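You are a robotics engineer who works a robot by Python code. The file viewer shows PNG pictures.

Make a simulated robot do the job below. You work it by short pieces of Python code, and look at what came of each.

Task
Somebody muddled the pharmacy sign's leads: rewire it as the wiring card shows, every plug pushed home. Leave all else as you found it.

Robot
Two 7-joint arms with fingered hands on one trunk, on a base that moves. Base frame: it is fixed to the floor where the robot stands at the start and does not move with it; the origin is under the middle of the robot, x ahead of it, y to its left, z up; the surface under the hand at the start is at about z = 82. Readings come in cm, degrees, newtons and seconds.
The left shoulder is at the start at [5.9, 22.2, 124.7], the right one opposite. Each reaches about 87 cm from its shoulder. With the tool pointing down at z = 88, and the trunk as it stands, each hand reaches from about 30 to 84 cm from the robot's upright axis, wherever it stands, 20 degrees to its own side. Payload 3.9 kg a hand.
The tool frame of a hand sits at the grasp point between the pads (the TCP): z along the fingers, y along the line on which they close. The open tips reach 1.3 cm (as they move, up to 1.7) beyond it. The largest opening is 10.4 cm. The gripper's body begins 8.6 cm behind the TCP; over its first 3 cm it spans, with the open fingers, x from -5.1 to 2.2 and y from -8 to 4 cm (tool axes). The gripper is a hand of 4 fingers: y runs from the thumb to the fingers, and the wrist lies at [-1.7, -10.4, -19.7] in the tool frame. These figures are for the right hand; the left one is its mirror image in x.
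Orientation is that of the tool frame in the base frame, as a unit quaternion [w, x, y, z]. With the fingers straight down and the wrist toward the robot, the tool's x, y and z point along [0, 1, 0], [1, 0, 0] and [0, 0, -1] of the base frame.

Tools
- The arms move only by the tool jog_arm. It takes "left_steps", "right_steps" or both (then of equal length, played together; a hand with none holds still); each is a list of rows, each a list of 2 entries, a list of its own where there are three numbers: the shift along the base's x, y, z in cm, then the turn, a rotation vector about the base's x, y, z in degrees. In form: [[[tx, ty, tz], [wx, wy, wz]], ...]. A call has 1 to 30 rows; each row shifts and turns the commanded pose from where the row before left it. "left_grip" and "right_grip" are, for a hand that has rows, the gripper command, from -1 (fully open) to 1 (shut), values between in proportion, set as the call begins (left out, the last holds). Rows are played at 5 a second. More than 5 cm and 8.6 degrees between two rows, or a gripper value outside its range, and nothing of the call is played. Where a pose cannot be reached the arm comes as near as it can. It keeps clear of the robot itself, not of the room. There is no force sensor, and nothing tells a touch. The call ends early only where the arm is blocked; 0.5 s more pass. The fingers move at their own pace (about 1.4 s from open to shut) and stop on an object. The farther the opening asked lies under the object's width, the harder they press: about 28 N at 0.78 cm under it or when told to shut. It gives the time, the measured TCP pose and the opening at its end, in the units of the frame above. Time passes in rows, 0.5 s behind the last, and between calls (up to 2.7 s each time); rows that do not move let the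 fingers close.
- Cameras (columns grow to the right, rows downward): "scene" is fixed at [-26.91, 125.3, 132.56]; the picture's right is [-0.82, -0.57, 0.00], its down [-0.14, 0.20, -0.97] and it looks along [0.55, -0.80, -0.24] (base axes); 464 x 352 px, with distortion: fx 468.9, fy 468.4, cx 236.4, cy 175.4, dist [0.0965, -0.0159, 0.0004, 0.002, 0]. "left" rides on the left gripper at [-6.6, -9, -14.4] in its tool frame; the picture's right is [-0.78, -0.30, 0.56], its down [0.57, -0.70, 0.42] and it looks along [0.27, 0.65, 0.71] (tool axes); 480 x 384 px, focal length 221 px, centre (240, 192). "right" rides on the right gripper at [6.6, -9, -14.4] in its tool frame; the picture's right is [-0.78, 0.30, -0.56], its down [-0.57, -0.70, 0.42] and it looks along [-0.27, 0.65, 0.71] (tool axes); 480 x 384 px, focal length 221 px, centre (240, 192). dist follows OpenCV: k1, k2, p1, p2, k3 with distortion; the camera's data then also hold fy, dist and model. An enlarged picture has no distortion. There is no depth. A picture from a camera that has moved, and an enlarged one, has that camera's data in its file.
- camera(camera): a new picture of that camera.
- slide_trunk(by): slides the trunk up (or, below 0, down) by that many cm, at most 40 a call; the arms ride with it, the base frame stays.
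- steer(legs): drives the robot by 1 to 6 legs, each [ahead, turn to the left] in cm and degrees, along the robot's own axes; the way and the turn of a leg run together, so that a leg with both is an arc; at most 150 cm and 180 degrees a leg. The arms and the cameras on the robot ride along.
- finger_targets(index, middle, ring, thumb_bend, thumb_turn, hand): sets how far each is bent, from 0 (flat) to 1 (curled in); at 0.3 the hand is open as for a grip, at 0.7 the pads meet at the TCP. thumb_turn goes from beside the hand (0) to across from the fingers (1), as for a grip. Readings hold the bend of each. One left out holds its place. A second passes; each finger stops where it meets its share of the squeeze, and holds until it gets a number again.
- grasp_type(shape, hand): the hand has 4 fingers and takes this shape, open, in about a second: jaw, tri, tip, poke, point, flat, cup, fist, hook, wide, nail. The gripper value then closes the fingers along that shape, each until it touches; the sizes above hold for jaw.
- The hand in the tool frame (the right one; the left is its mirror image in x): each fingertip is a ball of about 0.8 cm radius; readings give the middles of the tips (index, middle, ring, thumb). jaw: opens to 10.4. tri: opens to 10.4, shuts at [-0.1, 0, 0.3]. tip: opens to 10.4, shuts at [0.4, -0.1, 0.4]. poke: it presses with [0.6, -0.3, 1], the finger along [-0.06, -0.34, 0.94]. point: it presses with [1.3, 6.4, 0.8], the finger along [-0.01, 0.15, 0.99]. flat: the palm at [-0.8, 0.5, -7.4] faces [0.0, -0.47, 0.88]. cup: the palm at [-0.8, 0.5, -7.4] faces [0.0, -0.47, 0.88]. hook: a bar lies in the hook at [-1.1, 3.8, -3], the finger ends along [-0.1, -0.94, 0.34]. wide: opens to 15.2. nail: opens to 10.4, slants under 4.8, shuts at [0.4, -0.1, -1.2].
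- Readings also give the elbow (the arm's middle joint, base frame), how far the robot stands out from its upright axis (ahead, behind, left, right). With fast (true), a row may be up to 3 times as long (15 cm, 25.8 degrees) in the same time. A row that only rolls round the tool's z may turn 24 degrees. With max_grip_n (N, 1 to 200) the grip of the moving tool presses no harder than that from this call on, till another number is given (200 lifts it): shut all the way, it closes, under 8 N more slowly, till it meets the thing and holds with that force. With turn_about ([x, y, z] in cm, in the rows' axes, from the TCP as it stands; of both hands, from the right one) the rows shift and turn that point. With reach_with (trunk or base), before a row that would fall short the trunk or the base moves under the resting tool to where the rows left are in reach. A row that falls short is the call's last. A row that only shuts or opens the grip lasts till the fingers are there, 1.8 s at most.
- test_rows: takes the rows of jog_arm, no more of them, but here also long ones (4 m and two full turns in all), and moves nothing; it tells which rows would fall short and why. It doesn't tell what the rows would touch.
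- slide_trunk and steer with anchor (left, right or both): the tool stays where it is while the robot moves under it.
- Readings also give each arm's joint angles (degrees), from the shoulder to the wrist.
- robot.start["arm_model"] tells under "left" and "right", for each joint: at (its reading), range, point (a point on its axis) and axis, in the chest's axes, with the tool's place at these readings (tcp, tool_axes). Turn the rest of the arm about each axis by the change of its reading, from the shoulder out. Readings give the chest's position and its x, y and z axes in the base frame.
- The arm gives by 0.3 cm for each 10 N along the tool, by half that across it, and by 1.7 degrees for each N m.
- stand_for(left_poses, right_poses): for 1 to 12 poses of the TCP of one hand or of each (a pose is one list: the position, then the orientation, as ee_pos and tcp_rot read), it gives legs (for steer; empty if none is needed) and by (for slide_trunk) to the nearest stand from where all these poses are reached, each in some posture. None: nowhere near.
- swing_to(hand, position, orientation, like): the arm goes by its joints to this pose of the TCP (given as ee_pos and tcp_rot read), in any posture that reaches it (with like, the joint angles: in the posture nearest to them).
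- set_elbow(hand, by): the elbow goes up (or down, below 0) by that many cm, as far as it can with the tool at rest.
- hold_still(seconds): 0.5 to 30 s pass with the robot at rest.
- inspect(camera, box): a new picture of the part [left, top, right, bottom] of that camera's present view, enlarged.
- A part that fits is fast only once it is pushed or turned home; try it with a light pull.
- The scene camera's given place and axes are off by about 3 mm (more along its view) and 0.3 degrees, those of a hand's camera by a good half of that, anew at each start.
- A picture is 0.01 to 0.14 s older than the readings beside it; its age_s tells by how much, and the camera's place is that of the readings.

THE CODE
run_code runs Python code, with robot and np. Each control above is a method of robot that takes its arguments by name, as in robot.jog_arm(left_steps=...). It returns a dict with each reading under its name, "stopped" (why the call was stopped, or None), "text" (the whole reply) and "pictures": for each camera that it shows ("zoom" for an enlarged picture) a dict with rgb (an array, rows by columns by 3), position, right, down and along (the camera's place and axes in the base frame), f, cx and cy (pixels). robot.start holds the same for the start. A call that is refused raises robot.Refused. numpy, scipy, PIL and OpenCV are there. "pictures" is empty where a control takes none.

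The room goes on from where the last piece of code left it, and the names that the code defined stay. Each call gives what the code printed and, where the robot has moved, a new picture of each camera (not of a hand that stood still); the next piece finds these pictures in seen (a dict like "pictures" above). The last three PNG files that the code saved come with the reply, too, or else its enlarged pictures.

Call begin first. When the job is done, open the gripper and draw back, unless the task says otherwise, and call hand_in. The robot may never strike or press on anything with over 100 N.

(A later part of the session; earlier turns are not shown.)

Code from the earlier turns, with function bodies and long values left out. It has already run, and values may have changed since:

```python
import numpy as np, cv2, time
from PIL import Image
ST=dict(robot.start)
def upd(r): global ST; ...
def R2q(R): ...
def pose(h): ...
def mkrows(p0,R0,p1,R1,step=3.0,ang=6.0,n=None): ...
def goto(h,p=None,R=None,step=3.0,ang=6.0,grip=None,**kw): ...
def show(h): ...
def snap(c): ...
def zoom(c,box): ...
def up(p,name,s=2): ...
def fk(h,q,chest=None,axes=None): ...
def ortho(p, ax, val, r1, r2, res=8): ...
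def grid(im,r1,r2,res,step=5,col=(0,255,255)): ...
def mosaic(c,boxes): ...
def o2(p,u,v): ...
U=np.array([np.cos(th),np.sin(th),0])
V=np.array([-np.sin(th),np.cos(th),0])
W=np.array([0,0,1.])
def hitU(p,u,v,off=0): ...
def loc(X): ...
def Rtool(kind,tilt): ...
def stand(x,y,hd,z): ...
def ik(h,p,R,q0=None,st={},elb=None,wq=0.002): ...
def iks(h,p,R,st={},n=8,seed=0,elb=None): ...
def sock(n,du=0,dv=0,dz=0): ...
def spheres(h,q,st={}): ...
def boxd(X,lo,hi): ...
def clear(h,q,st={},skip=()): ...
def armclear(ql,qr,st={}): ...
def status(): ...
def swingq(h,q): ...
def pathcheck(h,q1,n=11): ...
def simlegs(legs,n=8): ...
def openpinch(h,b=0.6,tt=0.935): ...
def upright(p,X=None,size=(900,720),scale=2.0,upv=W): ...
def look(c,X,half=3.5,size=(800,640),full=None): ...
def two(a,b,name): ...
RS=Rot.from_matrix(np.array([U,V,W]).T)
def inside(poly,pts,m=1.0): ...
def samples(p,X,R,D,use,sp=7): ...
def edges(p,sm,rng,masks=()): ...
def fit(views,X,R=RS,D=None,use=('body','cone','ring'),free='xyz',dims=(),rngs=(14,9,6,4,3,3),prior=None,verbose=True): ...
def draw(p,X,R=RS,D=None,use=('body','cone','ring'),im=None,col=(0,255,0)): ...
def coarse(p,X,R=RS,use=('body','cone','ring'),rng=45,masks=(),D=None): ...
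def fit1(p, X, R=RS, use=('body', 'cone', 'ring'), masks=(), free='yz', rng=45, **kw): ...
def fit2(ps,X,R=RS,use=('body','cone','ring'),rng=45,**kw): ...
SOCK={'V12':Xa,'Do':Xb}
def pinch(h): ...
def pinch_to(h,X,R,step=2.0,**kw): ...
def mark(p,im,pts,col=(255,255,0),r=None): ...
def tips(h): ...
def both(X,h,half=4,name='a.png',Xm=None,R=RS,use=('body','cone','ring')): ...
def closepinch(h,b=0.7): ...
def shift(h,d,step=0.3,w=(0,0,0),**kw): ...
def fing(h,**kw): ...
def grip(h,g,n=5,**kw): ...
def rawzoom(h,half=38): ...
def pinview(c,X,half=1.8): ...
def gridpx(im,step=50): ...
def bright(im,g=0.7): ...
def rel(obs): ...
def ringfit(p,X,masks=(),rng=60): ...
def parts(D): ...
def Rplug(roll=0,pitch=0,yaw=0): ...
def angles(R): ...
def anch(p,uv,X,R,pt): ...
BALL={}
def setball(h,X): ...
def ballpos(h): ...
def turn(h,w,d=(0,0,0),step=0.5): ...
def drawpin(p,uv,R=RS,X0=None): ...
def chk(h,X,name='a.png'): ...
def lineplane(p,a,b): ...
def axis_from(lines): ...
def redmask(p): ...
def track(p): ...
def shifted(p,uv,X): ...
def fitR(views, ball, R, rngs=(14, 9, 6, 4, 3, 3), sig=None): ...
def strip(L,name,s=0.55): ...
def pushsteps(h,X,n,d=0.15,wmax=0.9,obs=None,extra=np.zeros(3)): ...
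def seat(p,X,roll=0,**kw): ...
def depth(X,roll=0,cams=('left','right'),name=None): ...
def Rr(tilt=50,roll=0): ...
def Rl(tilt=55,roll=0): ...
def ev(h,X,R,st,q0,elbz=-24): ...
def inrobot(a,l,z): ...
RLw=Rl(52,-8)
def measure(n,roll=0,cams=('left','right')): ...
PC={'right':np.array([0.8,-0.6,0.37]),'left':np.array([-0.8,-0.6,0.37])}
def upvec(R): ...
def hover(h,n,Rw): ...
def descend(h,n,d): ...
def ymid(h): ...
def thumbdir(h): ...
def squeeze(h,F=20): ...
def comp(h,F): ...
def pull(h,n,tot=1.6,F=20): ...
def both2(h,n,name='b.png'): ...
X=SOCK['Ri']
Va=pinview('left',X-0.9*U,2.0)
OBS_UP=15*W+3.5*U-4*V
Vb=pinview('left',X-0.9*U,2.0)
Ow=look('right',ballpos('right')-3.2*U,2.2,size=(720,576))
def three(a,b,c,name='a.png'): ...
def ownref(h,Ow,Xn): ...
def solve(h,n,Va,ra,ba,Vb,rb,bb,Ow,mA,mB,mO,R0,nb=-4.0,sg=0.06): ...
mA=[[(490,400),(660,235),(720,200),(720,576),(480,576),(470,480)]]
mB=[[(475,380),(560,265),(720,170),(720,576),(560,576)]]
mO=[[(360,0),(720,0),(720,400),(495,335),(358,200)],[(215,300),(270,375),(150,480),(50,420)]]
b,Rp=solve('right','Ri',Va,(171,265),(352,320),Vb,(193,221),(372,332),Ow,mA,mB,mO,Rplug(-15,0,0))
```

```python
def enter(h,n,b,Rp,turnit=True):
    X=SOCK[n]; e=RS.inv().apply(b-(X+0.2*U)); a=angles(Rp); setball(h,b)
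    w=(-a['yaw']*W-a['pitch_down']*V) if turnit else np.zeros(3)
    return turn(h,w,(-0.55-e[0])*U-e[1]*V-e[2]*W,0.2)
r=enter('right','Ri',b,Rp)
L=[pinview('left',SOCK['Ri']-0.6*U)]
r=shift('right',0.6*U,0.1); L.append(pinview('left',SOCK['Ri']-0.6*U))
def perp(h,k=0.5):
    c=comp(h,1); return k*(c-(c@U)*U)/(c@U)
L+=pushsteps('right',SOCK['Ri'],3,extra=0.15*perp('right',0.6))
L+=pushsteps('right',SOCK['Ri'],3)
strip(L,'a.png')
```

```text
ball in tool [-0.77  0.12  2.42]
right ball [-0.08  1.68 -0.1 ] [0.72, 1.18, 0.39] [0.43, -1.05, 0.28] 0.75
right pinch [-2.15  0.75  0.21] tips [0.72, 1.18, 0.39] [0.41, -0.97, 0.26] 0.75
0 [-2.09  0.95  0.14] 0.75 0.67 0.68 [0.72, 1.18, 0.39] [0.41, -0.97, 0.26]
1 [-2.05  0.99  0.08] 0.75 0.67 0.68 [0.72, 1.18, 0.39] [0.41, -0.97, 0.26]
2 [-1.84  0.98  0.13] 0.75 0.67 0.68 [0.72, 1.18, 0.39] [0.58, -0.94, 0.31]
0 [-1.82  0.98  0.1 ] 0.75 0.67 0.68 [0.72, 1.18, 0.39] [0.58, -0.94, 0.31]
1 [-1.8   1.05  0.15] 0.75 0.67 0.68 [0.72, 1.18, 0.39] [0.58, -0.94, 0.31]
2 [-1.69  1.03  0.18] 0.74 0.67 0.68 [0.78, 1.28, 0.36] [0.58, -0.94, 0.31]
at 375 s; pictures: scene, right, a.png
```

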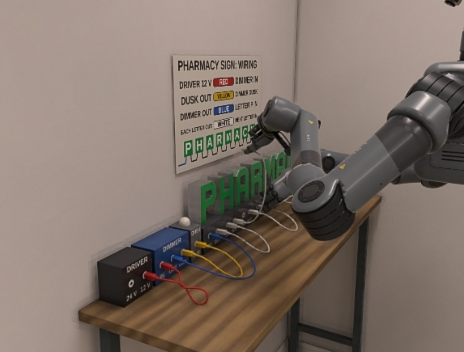

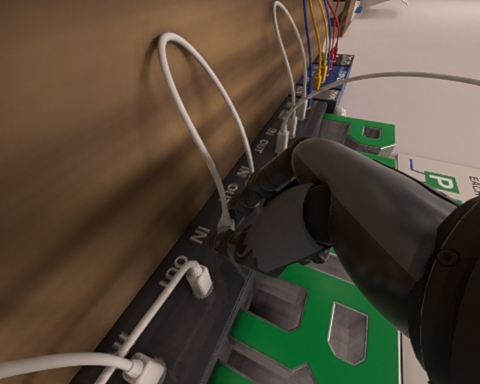

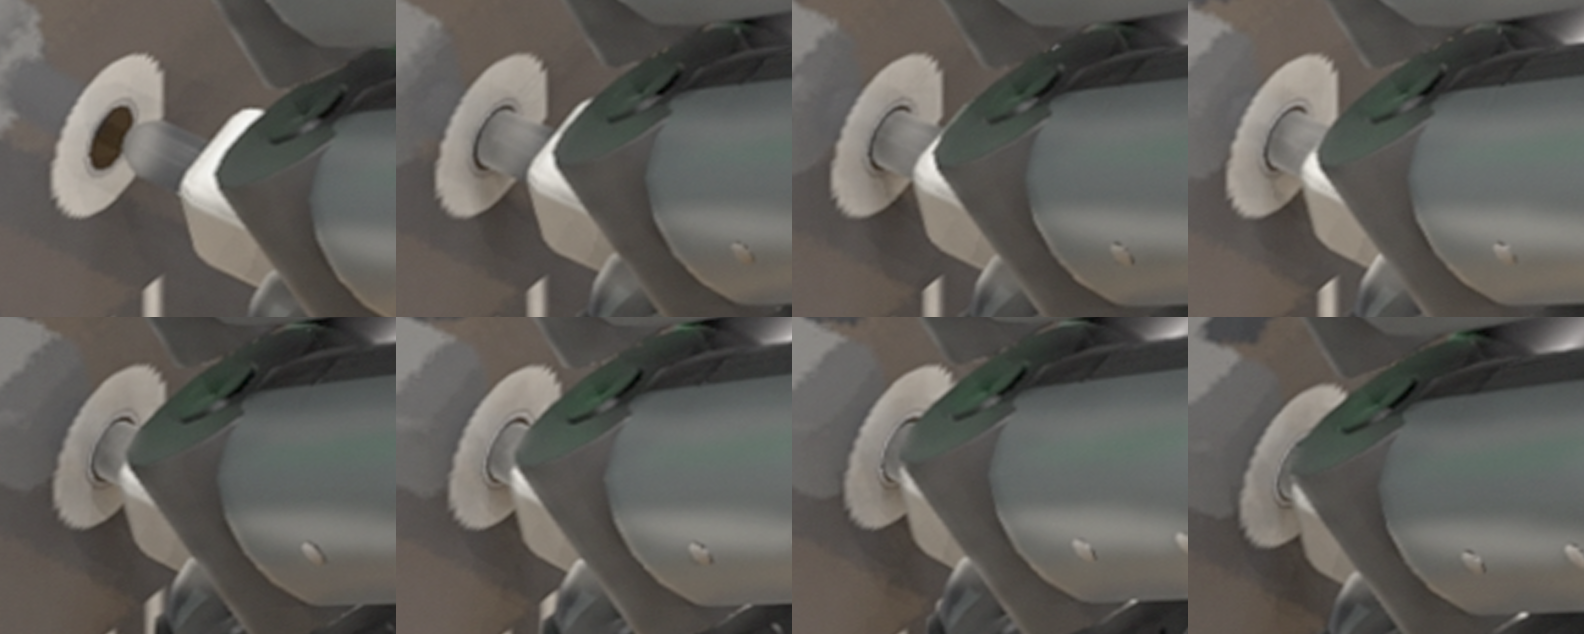

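```python
r=shift('left',-OBS_UP,2)
L=[pinview('left',SOCK['Ri']-0.6*U)]
L+=pushsteps('right',SOCK['Ri'],3)
strip(L,'a.png')
```

```text
left pinch [-7.42 20.51  5.75] tips [-0.79, 1.08, 0.3] [-0.46, -1.1, 0.27] 0.81
0 [-1.56  0.92  0.12] 0.74 0.66 0.68 [0.78, 1.28, 0.36] [0.58, -0.94, 0.31]
1 [-1.31  1.01  0.04] 0.74 0.67 0.68 [0.78, 1.28, 0.36] [0.58, -0.94, 0.31]
2 [-1.26  1.01  0.03] 0.74 0.67 0.68 [0.78, 1.28, 0.36] [0.58, -0.94, 0.31]
at 380 s; pictures: scene, right, left, a.png
```

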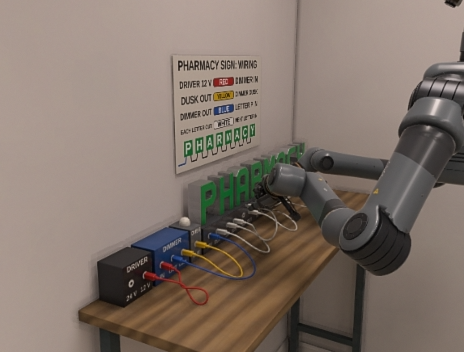

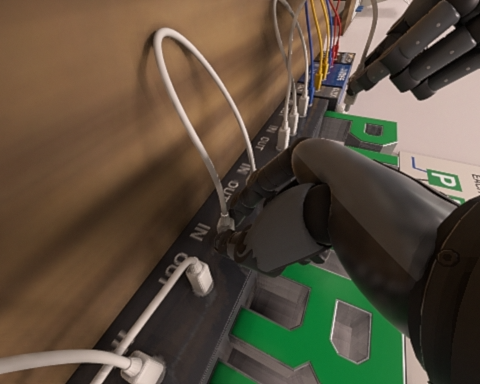

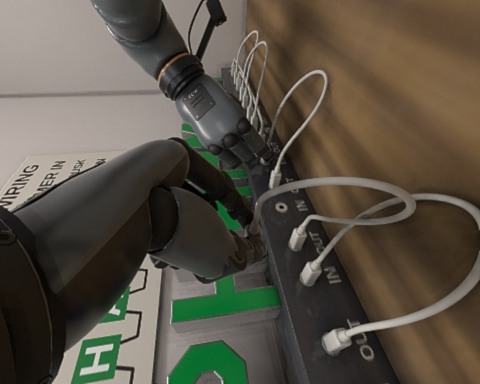

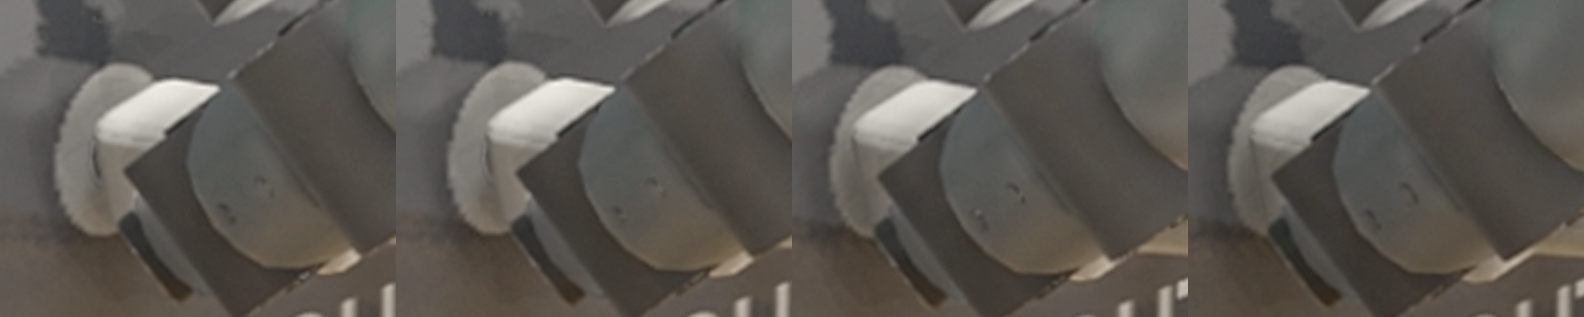

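```python
def release(h,unload=0.55,tb=0.665):
    shift(h,-unload*(U+perp(h,0.5)),0.15)
    fing(h,index=0.61,thumb_bend=tb)
    uvec=upvec(pose(h)[1])
    shift(h,-0.2*thumbdir(h)-0.3*U+0.3*uvec,0.2)
    shift(h,-1.5*U+3.2*uvec,0.6)
release('right')
r=pinch_to('right',SOCK['Ai']-19*V-7.5*U+6*W,Rr(50,0)); status()
I=[]
I+=depth(SOCK['Ri'],-15,name='Ri'); I+=depth(SOCK['Ri']-4*V,0,name='Ro')
strip([(255*(i/255.)**(1/0.7)).astype(np.uint8) for i in I],'a.png')
```

```text
right pinch [-1.35  0.97  0.06] tips [0.78, 1.28, 0.36] [0.58, -0.94, 0.31] 0.75
{'index': 0.61, 'thumb_bend': 0.665} [0.61, 0.95, 0.97, 0.66, 0.95] [0.91, 2.02, 0.42] [0.85, -1.52, 0.28] 2.02 pinch [-1.25  0.97  0.22]
right pinch [-1.58  1.3   0.51] tips [0.91, 2.02, 0.42] [0.85, -1.52, 0.28] 2.0
right pinch [-3.18  1.64  3.43] tips [0.91, 2.02, 0.42] [0.85, -1.52, 0.28] 2.0
clear L (6.2, 'rail', 'tips') R (6.3, 'rail', 'tips') arms (16.8, 'knuck', 'knuck')
res [0.005, 0.005]
Ri middle of body from ring [-1.52  0.05  0.03]
res [0.008, 0.008]
Ro middle of body from ring [-1.54 -0.    0.01]
at 386 s; pictures: scene, right, a.png
```

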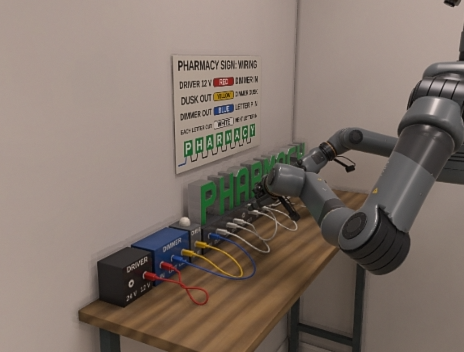

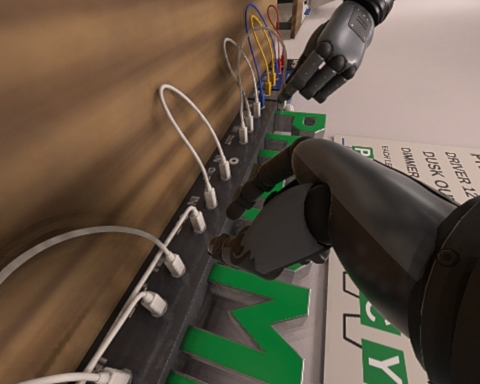

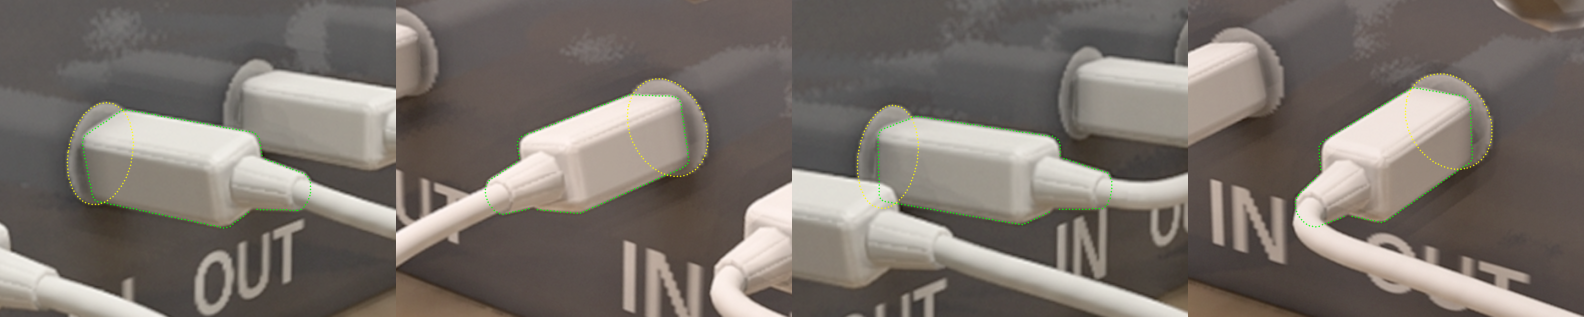

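```python
X=SOCK['Ai']
r=pinch_to('left',X-4.5*U+0.55*V+4*W,RLw); 
r=pinch_to('left',X-3.9*U+0.55*V+0.08*W,RLw,step=0.8); status()
BALL['left']=PC['left']+RLw.inv().apply(RS.apply([2.7,-0.53,-0.02]))
def views(h,n,upv):
    o='left' if h=='right' else 'right'; X=SOCK[n]
    Va=pinview(o,X-0.9*U,2.0)
    shift(o,upv,2); status()
    Vb=pinview(o,X-0.9*U,2.0)
    shift(o,-upv,2)
    Ow=look(h,ballpos(h)-3.2*U,2.2,size=(720,576)); three(Va,Vb,Ow); return Va,Vb,Ow
OBS_UPR=15*W+3.5*U+4*V
Va,Vb,Ow=views('left','Ai',OBS_UPR)
```

```text
clear L (2.5, 'rail', 'curl') R (6.3, 'rail', 'tips') arms (9.6, 'knuck', 'knuck')
right pinch [-3.64 -3.26 20.9 ] tips [0.91, 2.02, 0.42] [0.85, -1.52, 0.28] 1.99
clear L (2.5, 'rail', 'curl') R (7.7, 'letters', 'tips') arms (15.6, 'knuck', 'tips')
right pinch [-7.38 -7.39  5.76] tips [0.91, 2.02, 0.42] [0.85, -1.52, 0.28] 1.99
at 394 s; pictures: scene, left, a.png
```

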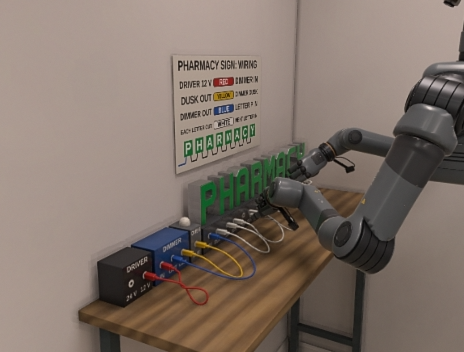

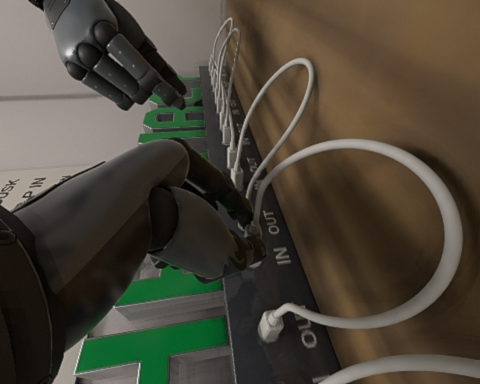

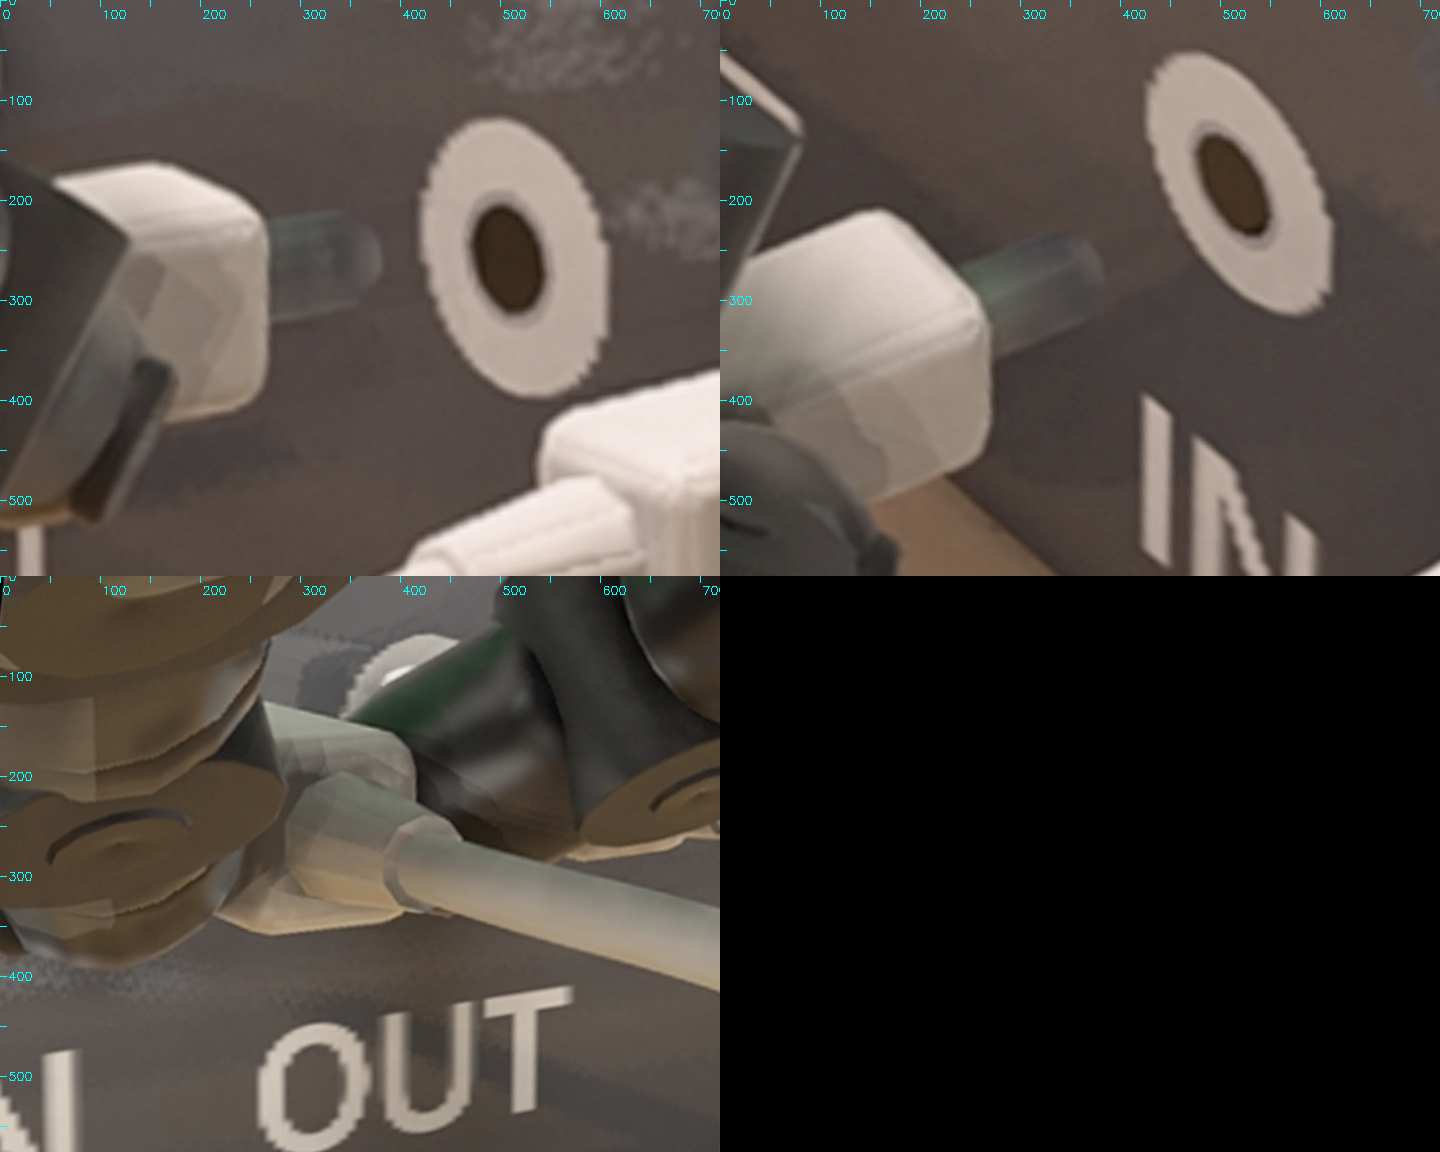

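```python
mA=[[(0,150),(60,170),(140,235),(185,380),(160,440),(100,576),(0,576)]]
mB=[[(0,0),(90,130),(35,265),(0,330),(0,410),(100,430),(170,510),(190,576),(0,576)]]
mO=[[(0,0),(275,0),(270,130),(290,205),(215,340),(0,400)],[(462,255),(720,330),(720,420),(445,345)]]
b,Rp=solve('left','Ai',Va,(514,258),(331,260),Vb,(519,184),(334,281),Ow,mA,mB,mO,Rplug(0,3,-2),nb=5.82)
```

```text
res [0.001, 0.001]
ball-ring [-1.6  -0.36  0.39]
fit loc [ 0.22 17.55 -0.12] rot [0. 0. 0.] n 124 med 0.84 {}
own camera correction [-0.04 -0.15 -0.05]
ball moved [ 0.05  0.04 -0.02] {'yaw': np.float64(-1.9), 'pitch_down': np.float64(2.7)} roll -0.1 shifts [[-0.0, 0.0], [0.0, -0.0], [0.01, -0.05]] med 0.55
at 394 s; pictures: a.png
```

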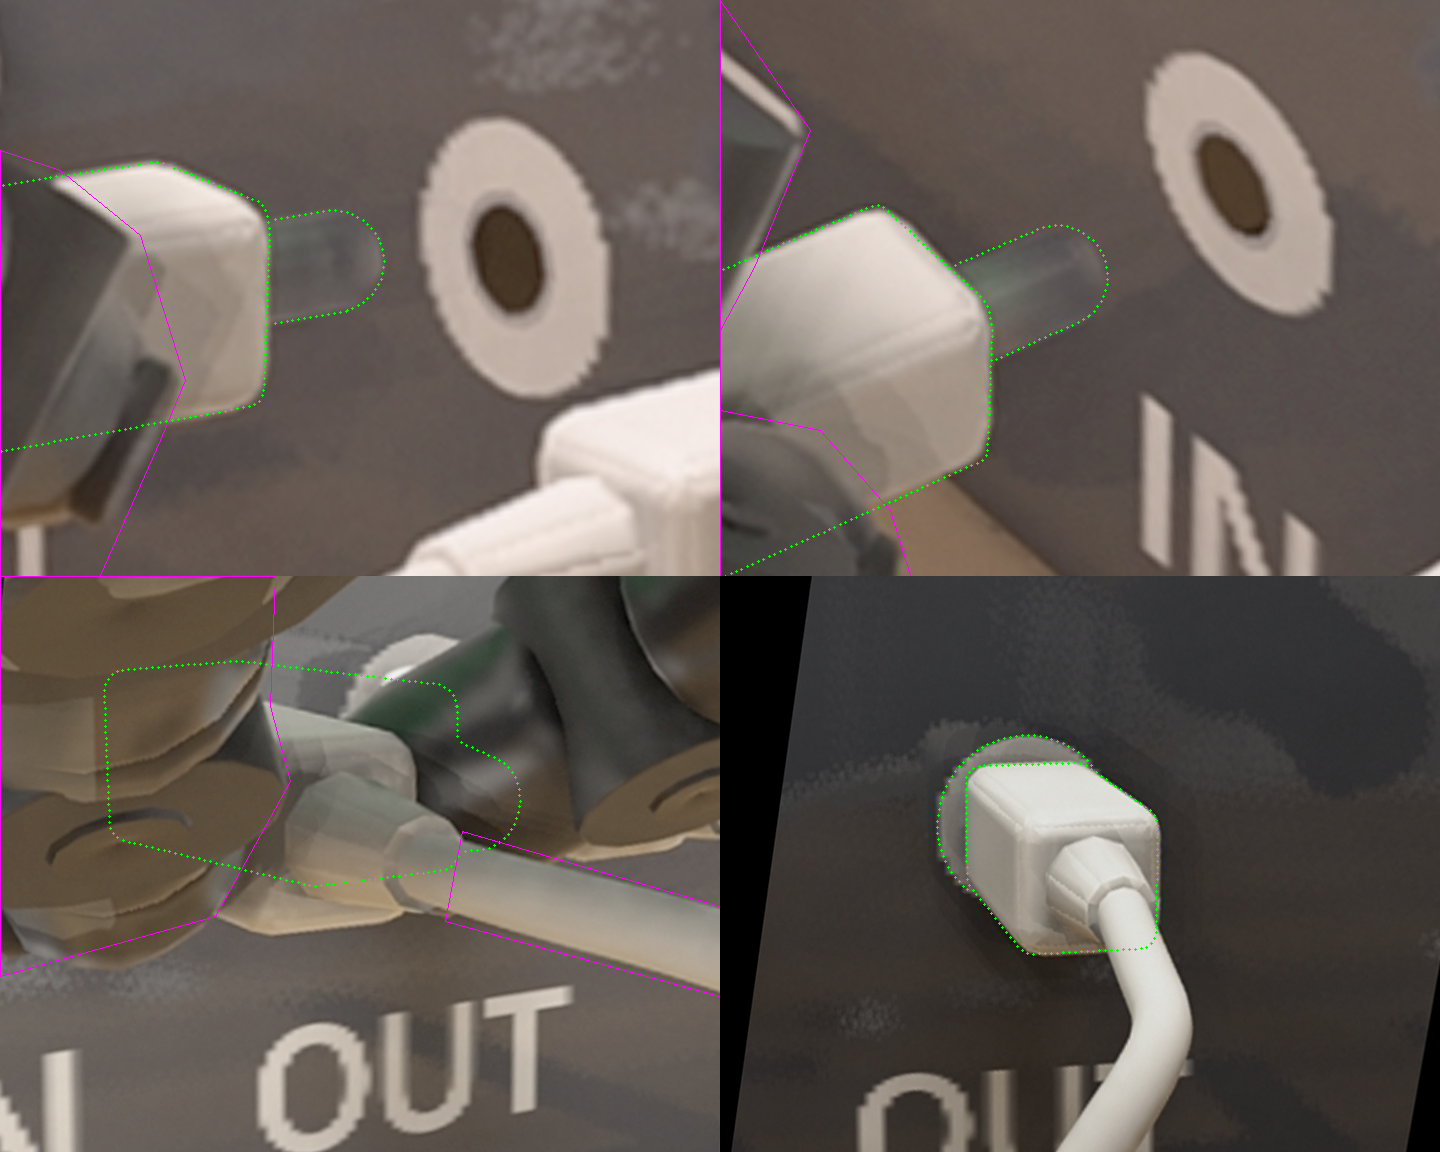

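```python
def bgzoom(h):
    return zoom(h,[250,195,330,259] if h=='left' else [150,195,230,259])
def bgshift(a,b,h):
    ga=cv2.cvtColor(a['rgb'],cv2.COLOR_RGB2GRAY).astype(np.float32); gb=cv2.cvtColor(b['rgb'],cv2.COLOR_RGB2GRAY).astype(np.float32)
    sl=np.s_[40:344,130:380] if h=='left' else np.s_[40:344,100:350]
    t=ga[sl]; m=cv2.matchTemplate(gb,t,cv2.TM_CCOEFF_NORMED); _,sc,_,l=cv2.minMaxLoc(m)
    return np.array([l[0]-sl[1].start,l[1]-sl[0].start]),round(sc,2)
X=SOCK['Ai']; Z1=bgzoom('left'); print(loc(pinch('left')),ST['chest position'])
Va=pinview('right',X-0.9*U,2.0)
shift('right',OBS_UPR,2); Z2=bgzoom('left'); print(bgshift(Z1,Z2,'left'),loc(pinch('left')),ST['chest position'])
upd(robot.hold_still(seconds=1.5)); Z3=bgzoom('left'); print(bgshift(Z1,Z3,'left'))
Vb=pinview('right',X-0.9*U,2.0)
shift('right',-OBS_UPR,2); Z4=bgzoom('left'); print(bgshift(Z1,Z4,'left'))
upd(robot.hold_still(seconds=1.5)); Z5=bgzoom('left'); print(bgshift(Z1,Z5,'left'),Z1['f'])
Va2=pinview('right',X-0.9*U,2.0)
three(Va,Vb,Va2); two(Z1,Z3,'b.png')
```

```text
[-3.65 12.   -0.06] [-13.46, 8.52, 123.99]
right pinch [-3.77 -3.42 21.22] tips [0.91, 2.02, 0.42] [0.85, -1.52, 0.28] 1.99
(array([-1, -1]), 0.99) [-3.63 12.02 -0.08] [-13.43, 8.55, 124.01]
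(array([-1,  0]), 0.99)
right pinch [-7.29 -7.19  5.86] tips [0.91, 2.02, 0.42] [0.85, -1.52, 0.28] 1.99
(array([-1,  1]), 1.0)
(array([0, 0]), 1.0) 1328.6
at 401 s; pictures: scene, a.png, b.png
```

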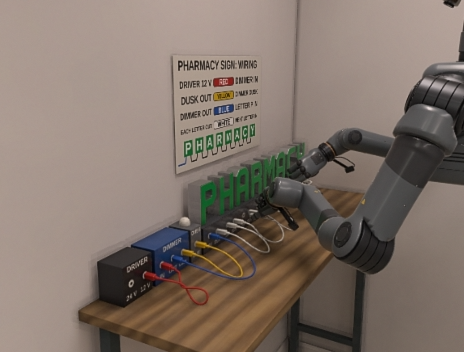

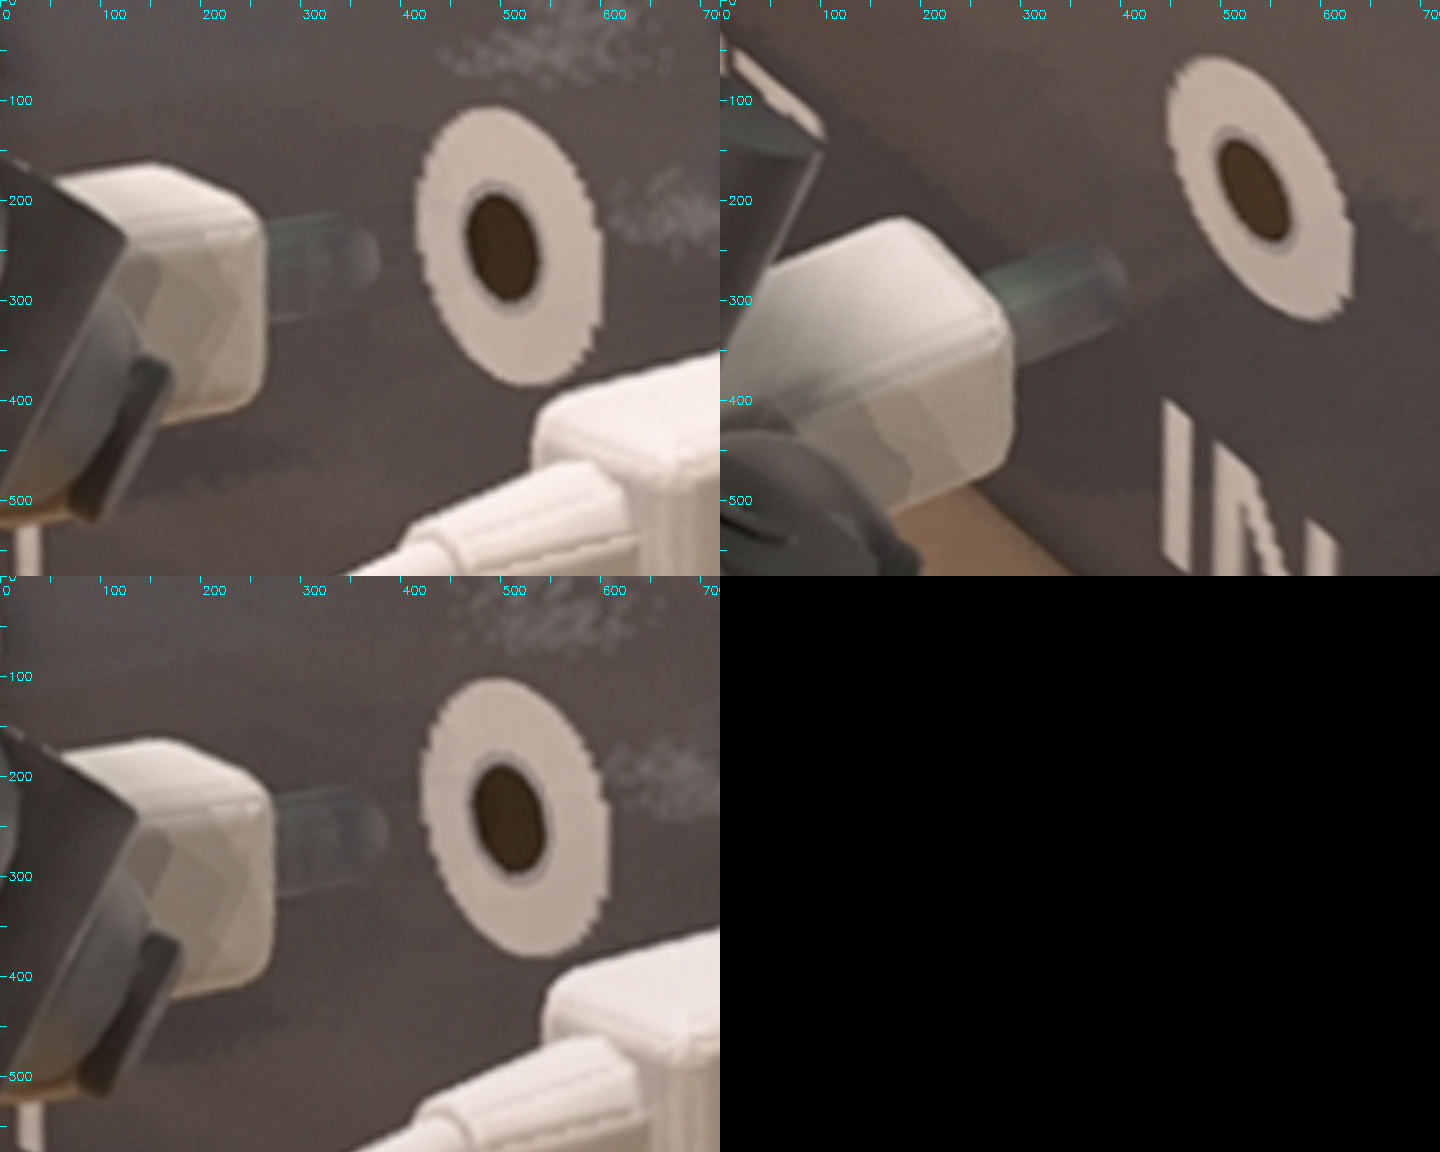

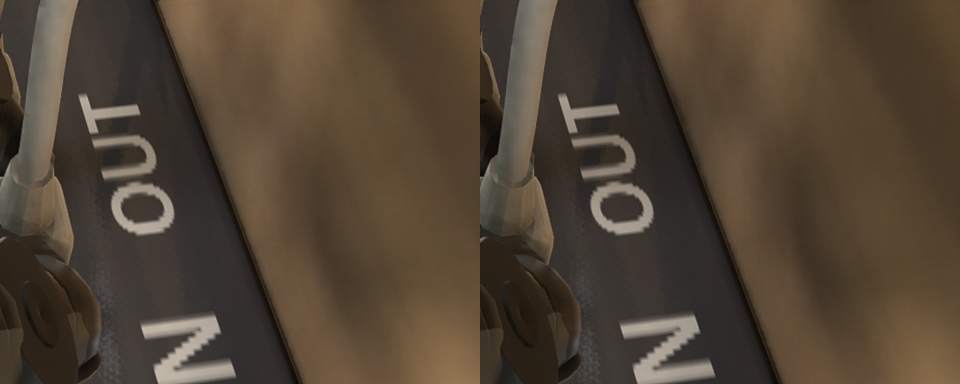

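```python
import inspect as _i
status()
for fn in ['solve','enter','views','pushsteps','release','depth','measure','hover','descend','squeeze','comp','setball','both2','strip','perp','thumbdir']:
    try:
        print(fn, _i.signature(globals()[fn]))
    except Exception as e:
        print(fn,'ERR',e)
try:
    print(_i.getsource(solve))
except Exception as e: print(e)
print(mA,mB,mO)
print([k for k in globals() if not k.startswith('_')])
```

```text
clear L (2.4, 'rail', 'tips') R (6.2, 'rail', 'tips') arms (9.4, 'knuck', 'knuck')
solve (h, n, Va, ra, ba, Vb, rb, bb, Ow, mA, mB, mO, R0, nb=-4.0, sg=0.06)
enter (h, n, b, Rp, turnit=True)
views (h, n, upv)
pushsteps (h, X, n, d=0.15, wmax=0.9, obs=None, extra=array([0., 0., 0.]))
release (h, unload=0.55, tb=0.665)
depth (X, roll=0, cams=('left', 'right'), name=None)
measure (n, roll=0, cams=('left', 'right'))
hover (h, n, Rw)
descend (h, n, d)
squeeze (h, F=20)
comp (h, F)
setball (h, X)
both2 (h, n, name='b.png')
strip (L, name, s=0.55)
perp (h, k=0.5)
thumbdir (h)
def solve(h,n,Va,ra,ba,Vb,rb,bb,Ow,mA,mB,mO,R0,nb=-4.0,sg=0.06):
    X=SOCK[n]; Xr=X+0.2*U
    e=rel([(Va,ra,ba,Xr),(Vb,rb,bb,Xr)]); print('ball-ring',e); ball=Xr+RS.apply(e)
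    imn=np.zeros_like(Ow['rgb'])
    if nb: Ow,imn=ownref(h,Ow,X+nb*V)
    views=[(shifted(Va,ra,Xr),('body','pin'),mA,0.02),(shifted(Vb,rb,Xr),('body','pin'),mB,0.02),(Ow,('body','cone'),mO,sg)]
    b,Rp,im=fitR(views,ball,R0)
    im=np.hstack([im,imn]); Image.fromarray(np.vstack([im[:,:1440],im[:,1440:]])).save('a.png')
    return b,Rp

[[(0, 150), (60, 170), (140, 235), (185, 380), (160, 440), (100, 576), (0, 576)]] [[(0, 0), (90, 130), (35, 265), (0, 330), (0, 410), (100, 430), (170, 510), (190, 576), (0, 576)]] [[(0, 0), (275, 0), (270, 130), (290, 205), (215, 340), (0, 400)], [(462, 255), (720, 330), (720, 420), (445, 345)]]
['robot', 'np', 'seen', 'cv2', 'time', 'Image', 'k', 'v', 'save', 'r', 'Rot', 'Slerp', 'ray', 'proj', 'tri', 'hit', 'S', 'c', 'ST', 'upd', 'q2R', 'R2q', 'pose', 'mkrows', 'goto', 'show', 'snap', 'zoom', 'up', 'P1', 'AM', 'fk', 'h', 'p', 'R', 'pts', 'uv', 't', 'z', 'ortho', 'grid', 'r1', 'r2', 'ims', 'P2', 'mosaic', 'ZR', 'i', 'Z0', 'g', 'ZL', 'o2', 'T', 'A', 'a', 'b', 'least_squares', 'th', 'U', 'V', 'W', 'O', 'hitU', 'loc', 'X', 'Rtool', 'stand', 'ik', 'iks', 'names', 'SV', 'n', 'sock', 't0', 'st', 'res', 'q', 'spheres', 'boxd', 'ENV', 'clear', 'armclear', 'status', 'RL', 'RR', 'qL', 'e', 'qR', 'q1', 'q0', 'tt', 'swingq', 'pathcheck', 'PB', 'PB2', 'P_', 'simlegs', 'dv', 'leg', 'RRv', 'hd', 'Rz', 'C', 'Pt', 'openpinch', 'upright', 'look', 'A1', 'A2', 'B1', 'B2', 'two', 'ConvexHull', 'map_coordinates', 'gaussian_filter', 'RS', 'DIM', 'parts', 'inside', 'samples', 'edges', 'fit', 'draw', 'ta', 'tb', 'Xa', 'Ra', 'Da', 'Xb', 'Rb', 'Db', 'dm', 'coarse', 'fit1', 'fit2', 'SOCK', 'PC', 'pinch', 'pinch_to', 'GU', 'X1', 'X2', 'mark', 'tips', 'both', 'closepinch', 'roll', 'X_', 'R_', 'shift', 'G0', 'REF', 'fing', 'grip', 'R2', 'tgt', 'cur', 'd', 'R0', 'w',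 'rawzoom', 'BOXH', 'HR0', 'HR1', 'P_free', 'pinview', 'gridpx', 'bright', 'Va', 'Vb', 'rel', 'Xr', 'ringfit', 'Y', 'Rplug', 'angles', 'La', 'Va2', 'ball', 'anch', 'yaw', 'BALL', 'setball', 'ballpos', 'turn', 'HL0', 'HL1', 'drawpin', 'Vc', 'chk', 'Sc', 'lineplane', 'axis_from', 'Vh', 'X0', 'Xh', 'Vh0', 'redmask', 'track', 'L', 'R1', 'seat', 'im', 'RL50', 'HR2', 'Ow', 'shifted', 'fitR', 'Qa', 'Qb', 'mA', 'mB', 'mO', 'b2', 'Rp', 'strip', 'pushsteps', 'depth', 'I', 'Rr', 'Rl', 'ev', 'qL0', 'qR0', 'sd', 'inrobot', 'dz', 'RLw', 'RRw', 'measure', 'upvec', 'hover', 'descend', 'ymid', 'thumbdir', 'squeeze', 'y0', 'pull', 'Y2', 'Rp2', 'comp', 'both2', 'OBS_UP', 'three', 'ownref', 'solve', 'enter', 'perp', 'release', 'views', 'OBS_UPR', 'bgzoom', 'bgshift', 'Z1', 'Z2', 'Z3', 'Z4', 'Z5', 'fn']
at 401 s; pictures: none, as the robot has not moved
```

```python
Ow=look('left',ballpos('left')-3.2*U,2.2,size=(720,576))
Va=pinview('right',SOCK['Ai']-0.9*U,2.0)
three(Va,Vb,Ow)
print(loc(SOCK['Ai']),loc(ballpos('left')))
```

```text
[ 0.22 11.58 -0.18] [-0.95 11.46 -0.08]
at 401 s; pictures: a.png
```

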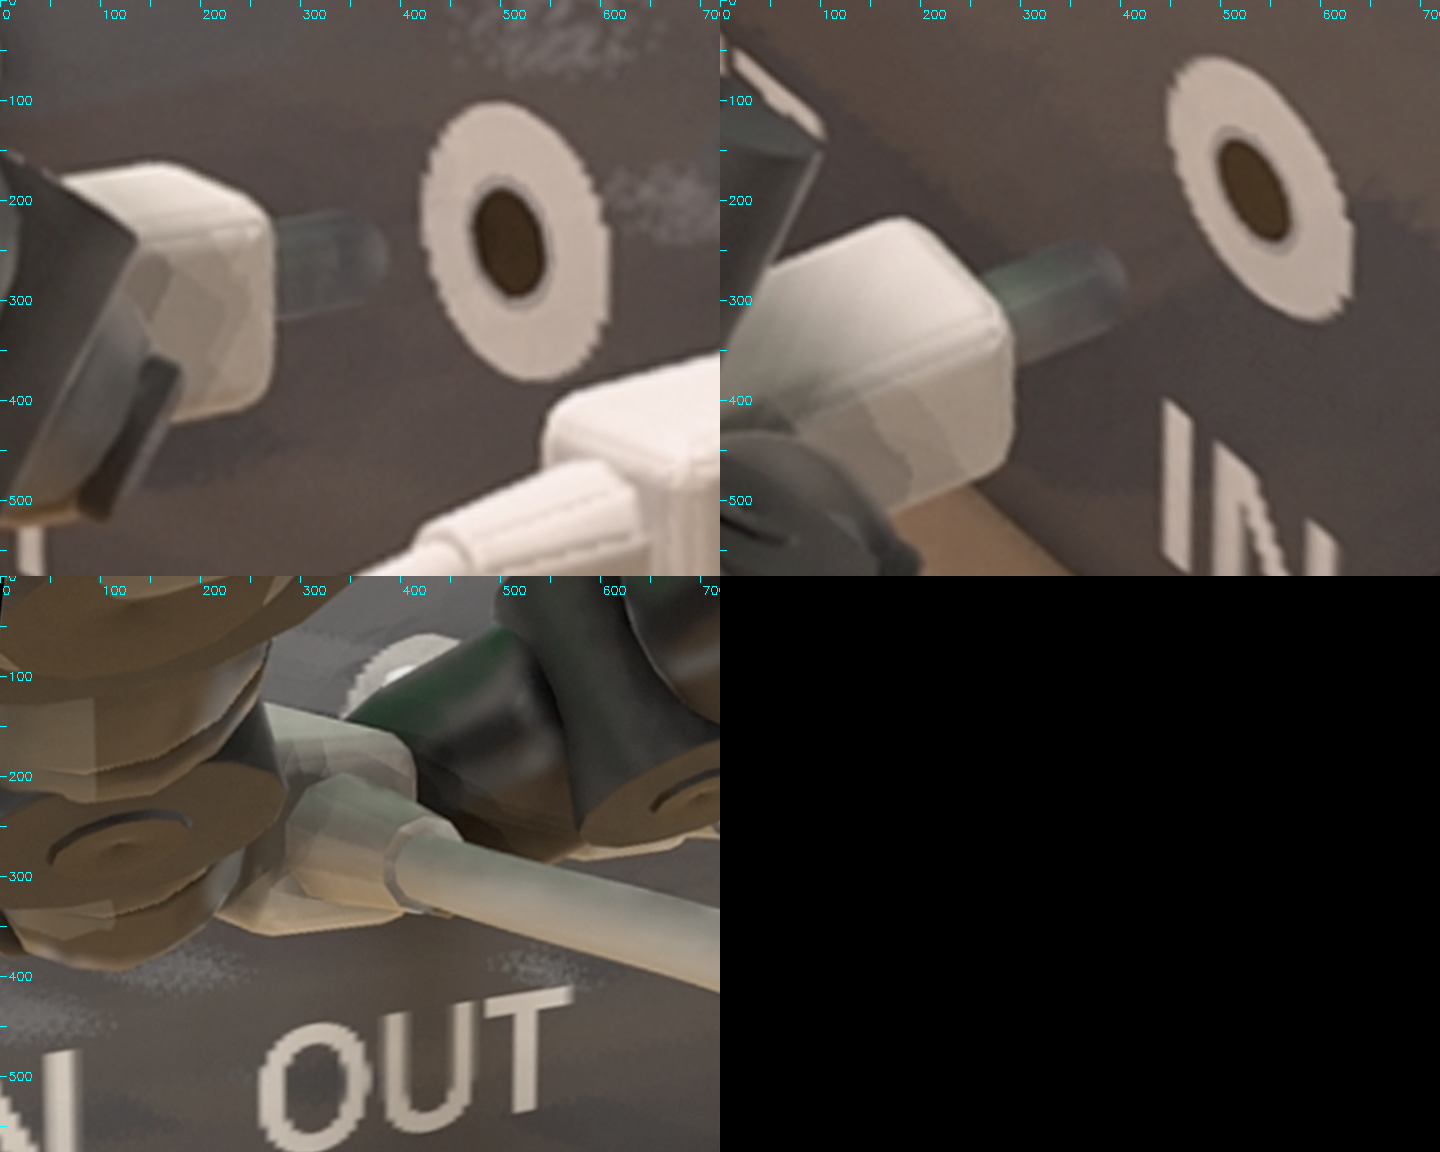

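```python
mA=[[(0,145),(65,172),(142,238),(188,375),(165,440),(110,576),(0,576)]]
mB=[[(0,0),(110,130),(55,265),(0,330),(0,410),(110,430),(185,510),(210,576),(0,576)]]
mO=[[(0,0),(280,0),(270,130),(290,205),(215,340),(0,400)],[(455,250),(720,330),(720,425),(440,345)]]
b,Rp=solve('left','Ai',Va,(515,241),(337,260),Vb,(541,189),(358,288),Ow,mA,mB,mO,Rplug(0,3,-2),nb=5.82)
print(RS.inv().apply(b-SOCK['Ai']-0.2*U))
```

```text
res [0.004, 0.004]
ball-ring [-1.49 -0.25  0.24]
fit loc [ 0.22 17.56 -0.11] rot [0. 0. 0.] n 118 med 0.78 {}
own camera correction [-0.04 -0.15 -0.06]
ball moved [ 0.03  0.03 -0.05] {'yaw': np.float64(-1.9), 'pitch_down': np.float64(4.1)} roll 1.2 shifts [[0.01, 0.0], [-0.01, -0.01], [0.06, 0.06]] med 0.53
[-1.46 -0.22  0.19]
at 401 s; pictures: a.png
```

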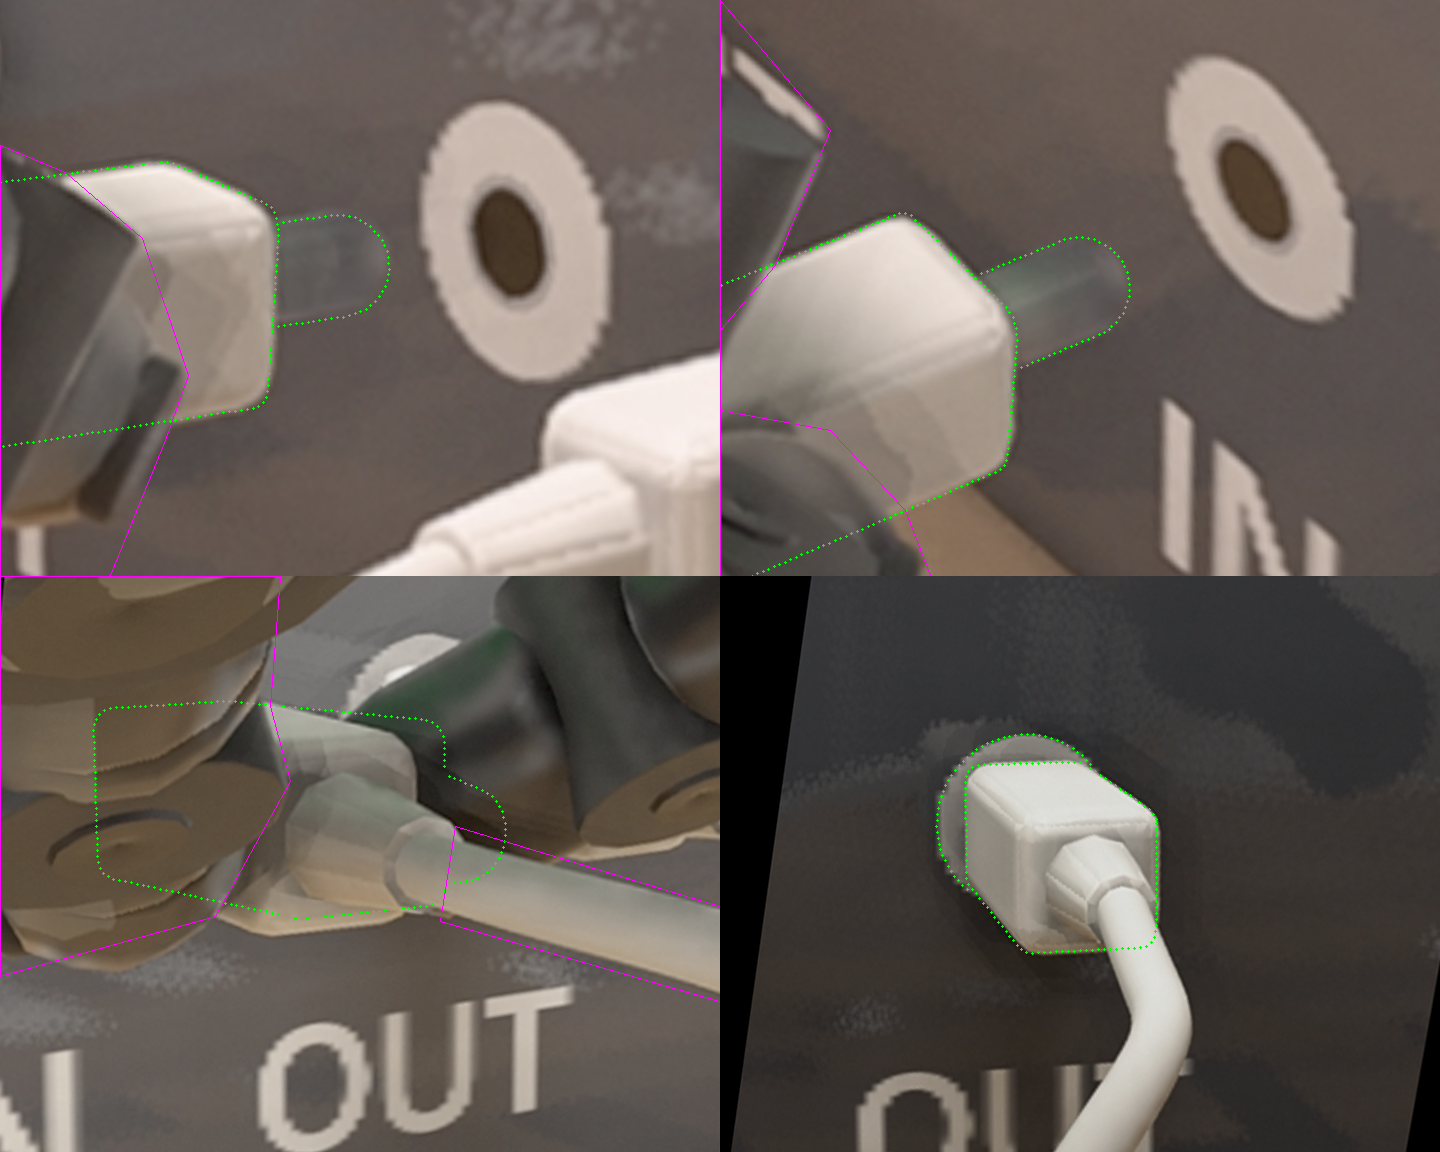

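```python
b,Rp=solve('left','Ai',Va,(515,241),(337,260),Vb,(541,189),(358,288),Ow,mA,mB,mO,Rplug(0,2,-5),nb=5.82,sg=0.1)
print(RS.inv().apply(b-SOCK['Ai']-0.2*U))
```

```text
res [0.004, 0.004]
ball-ring [-1.49 -0.25  0.24]
fit loc [ 0.22 17.56 -0.11] rot [0. 0. 0.] n 123 med 0.86 {}
own camera correction [-0.04 -0.15 -0.06]
ball moved [ 0.07 -0.01  0.  ] {'yaw': np.float64(-5.2), 'pitch_down': np.float64(0.6)} roll -0.2 shifts [[0.01, 0.0], [0.0, -0.0], [0.03, 0.01]] med 0.49
[-1.42 -0.26  0.24]
at 401 s; pictures: a.png
```

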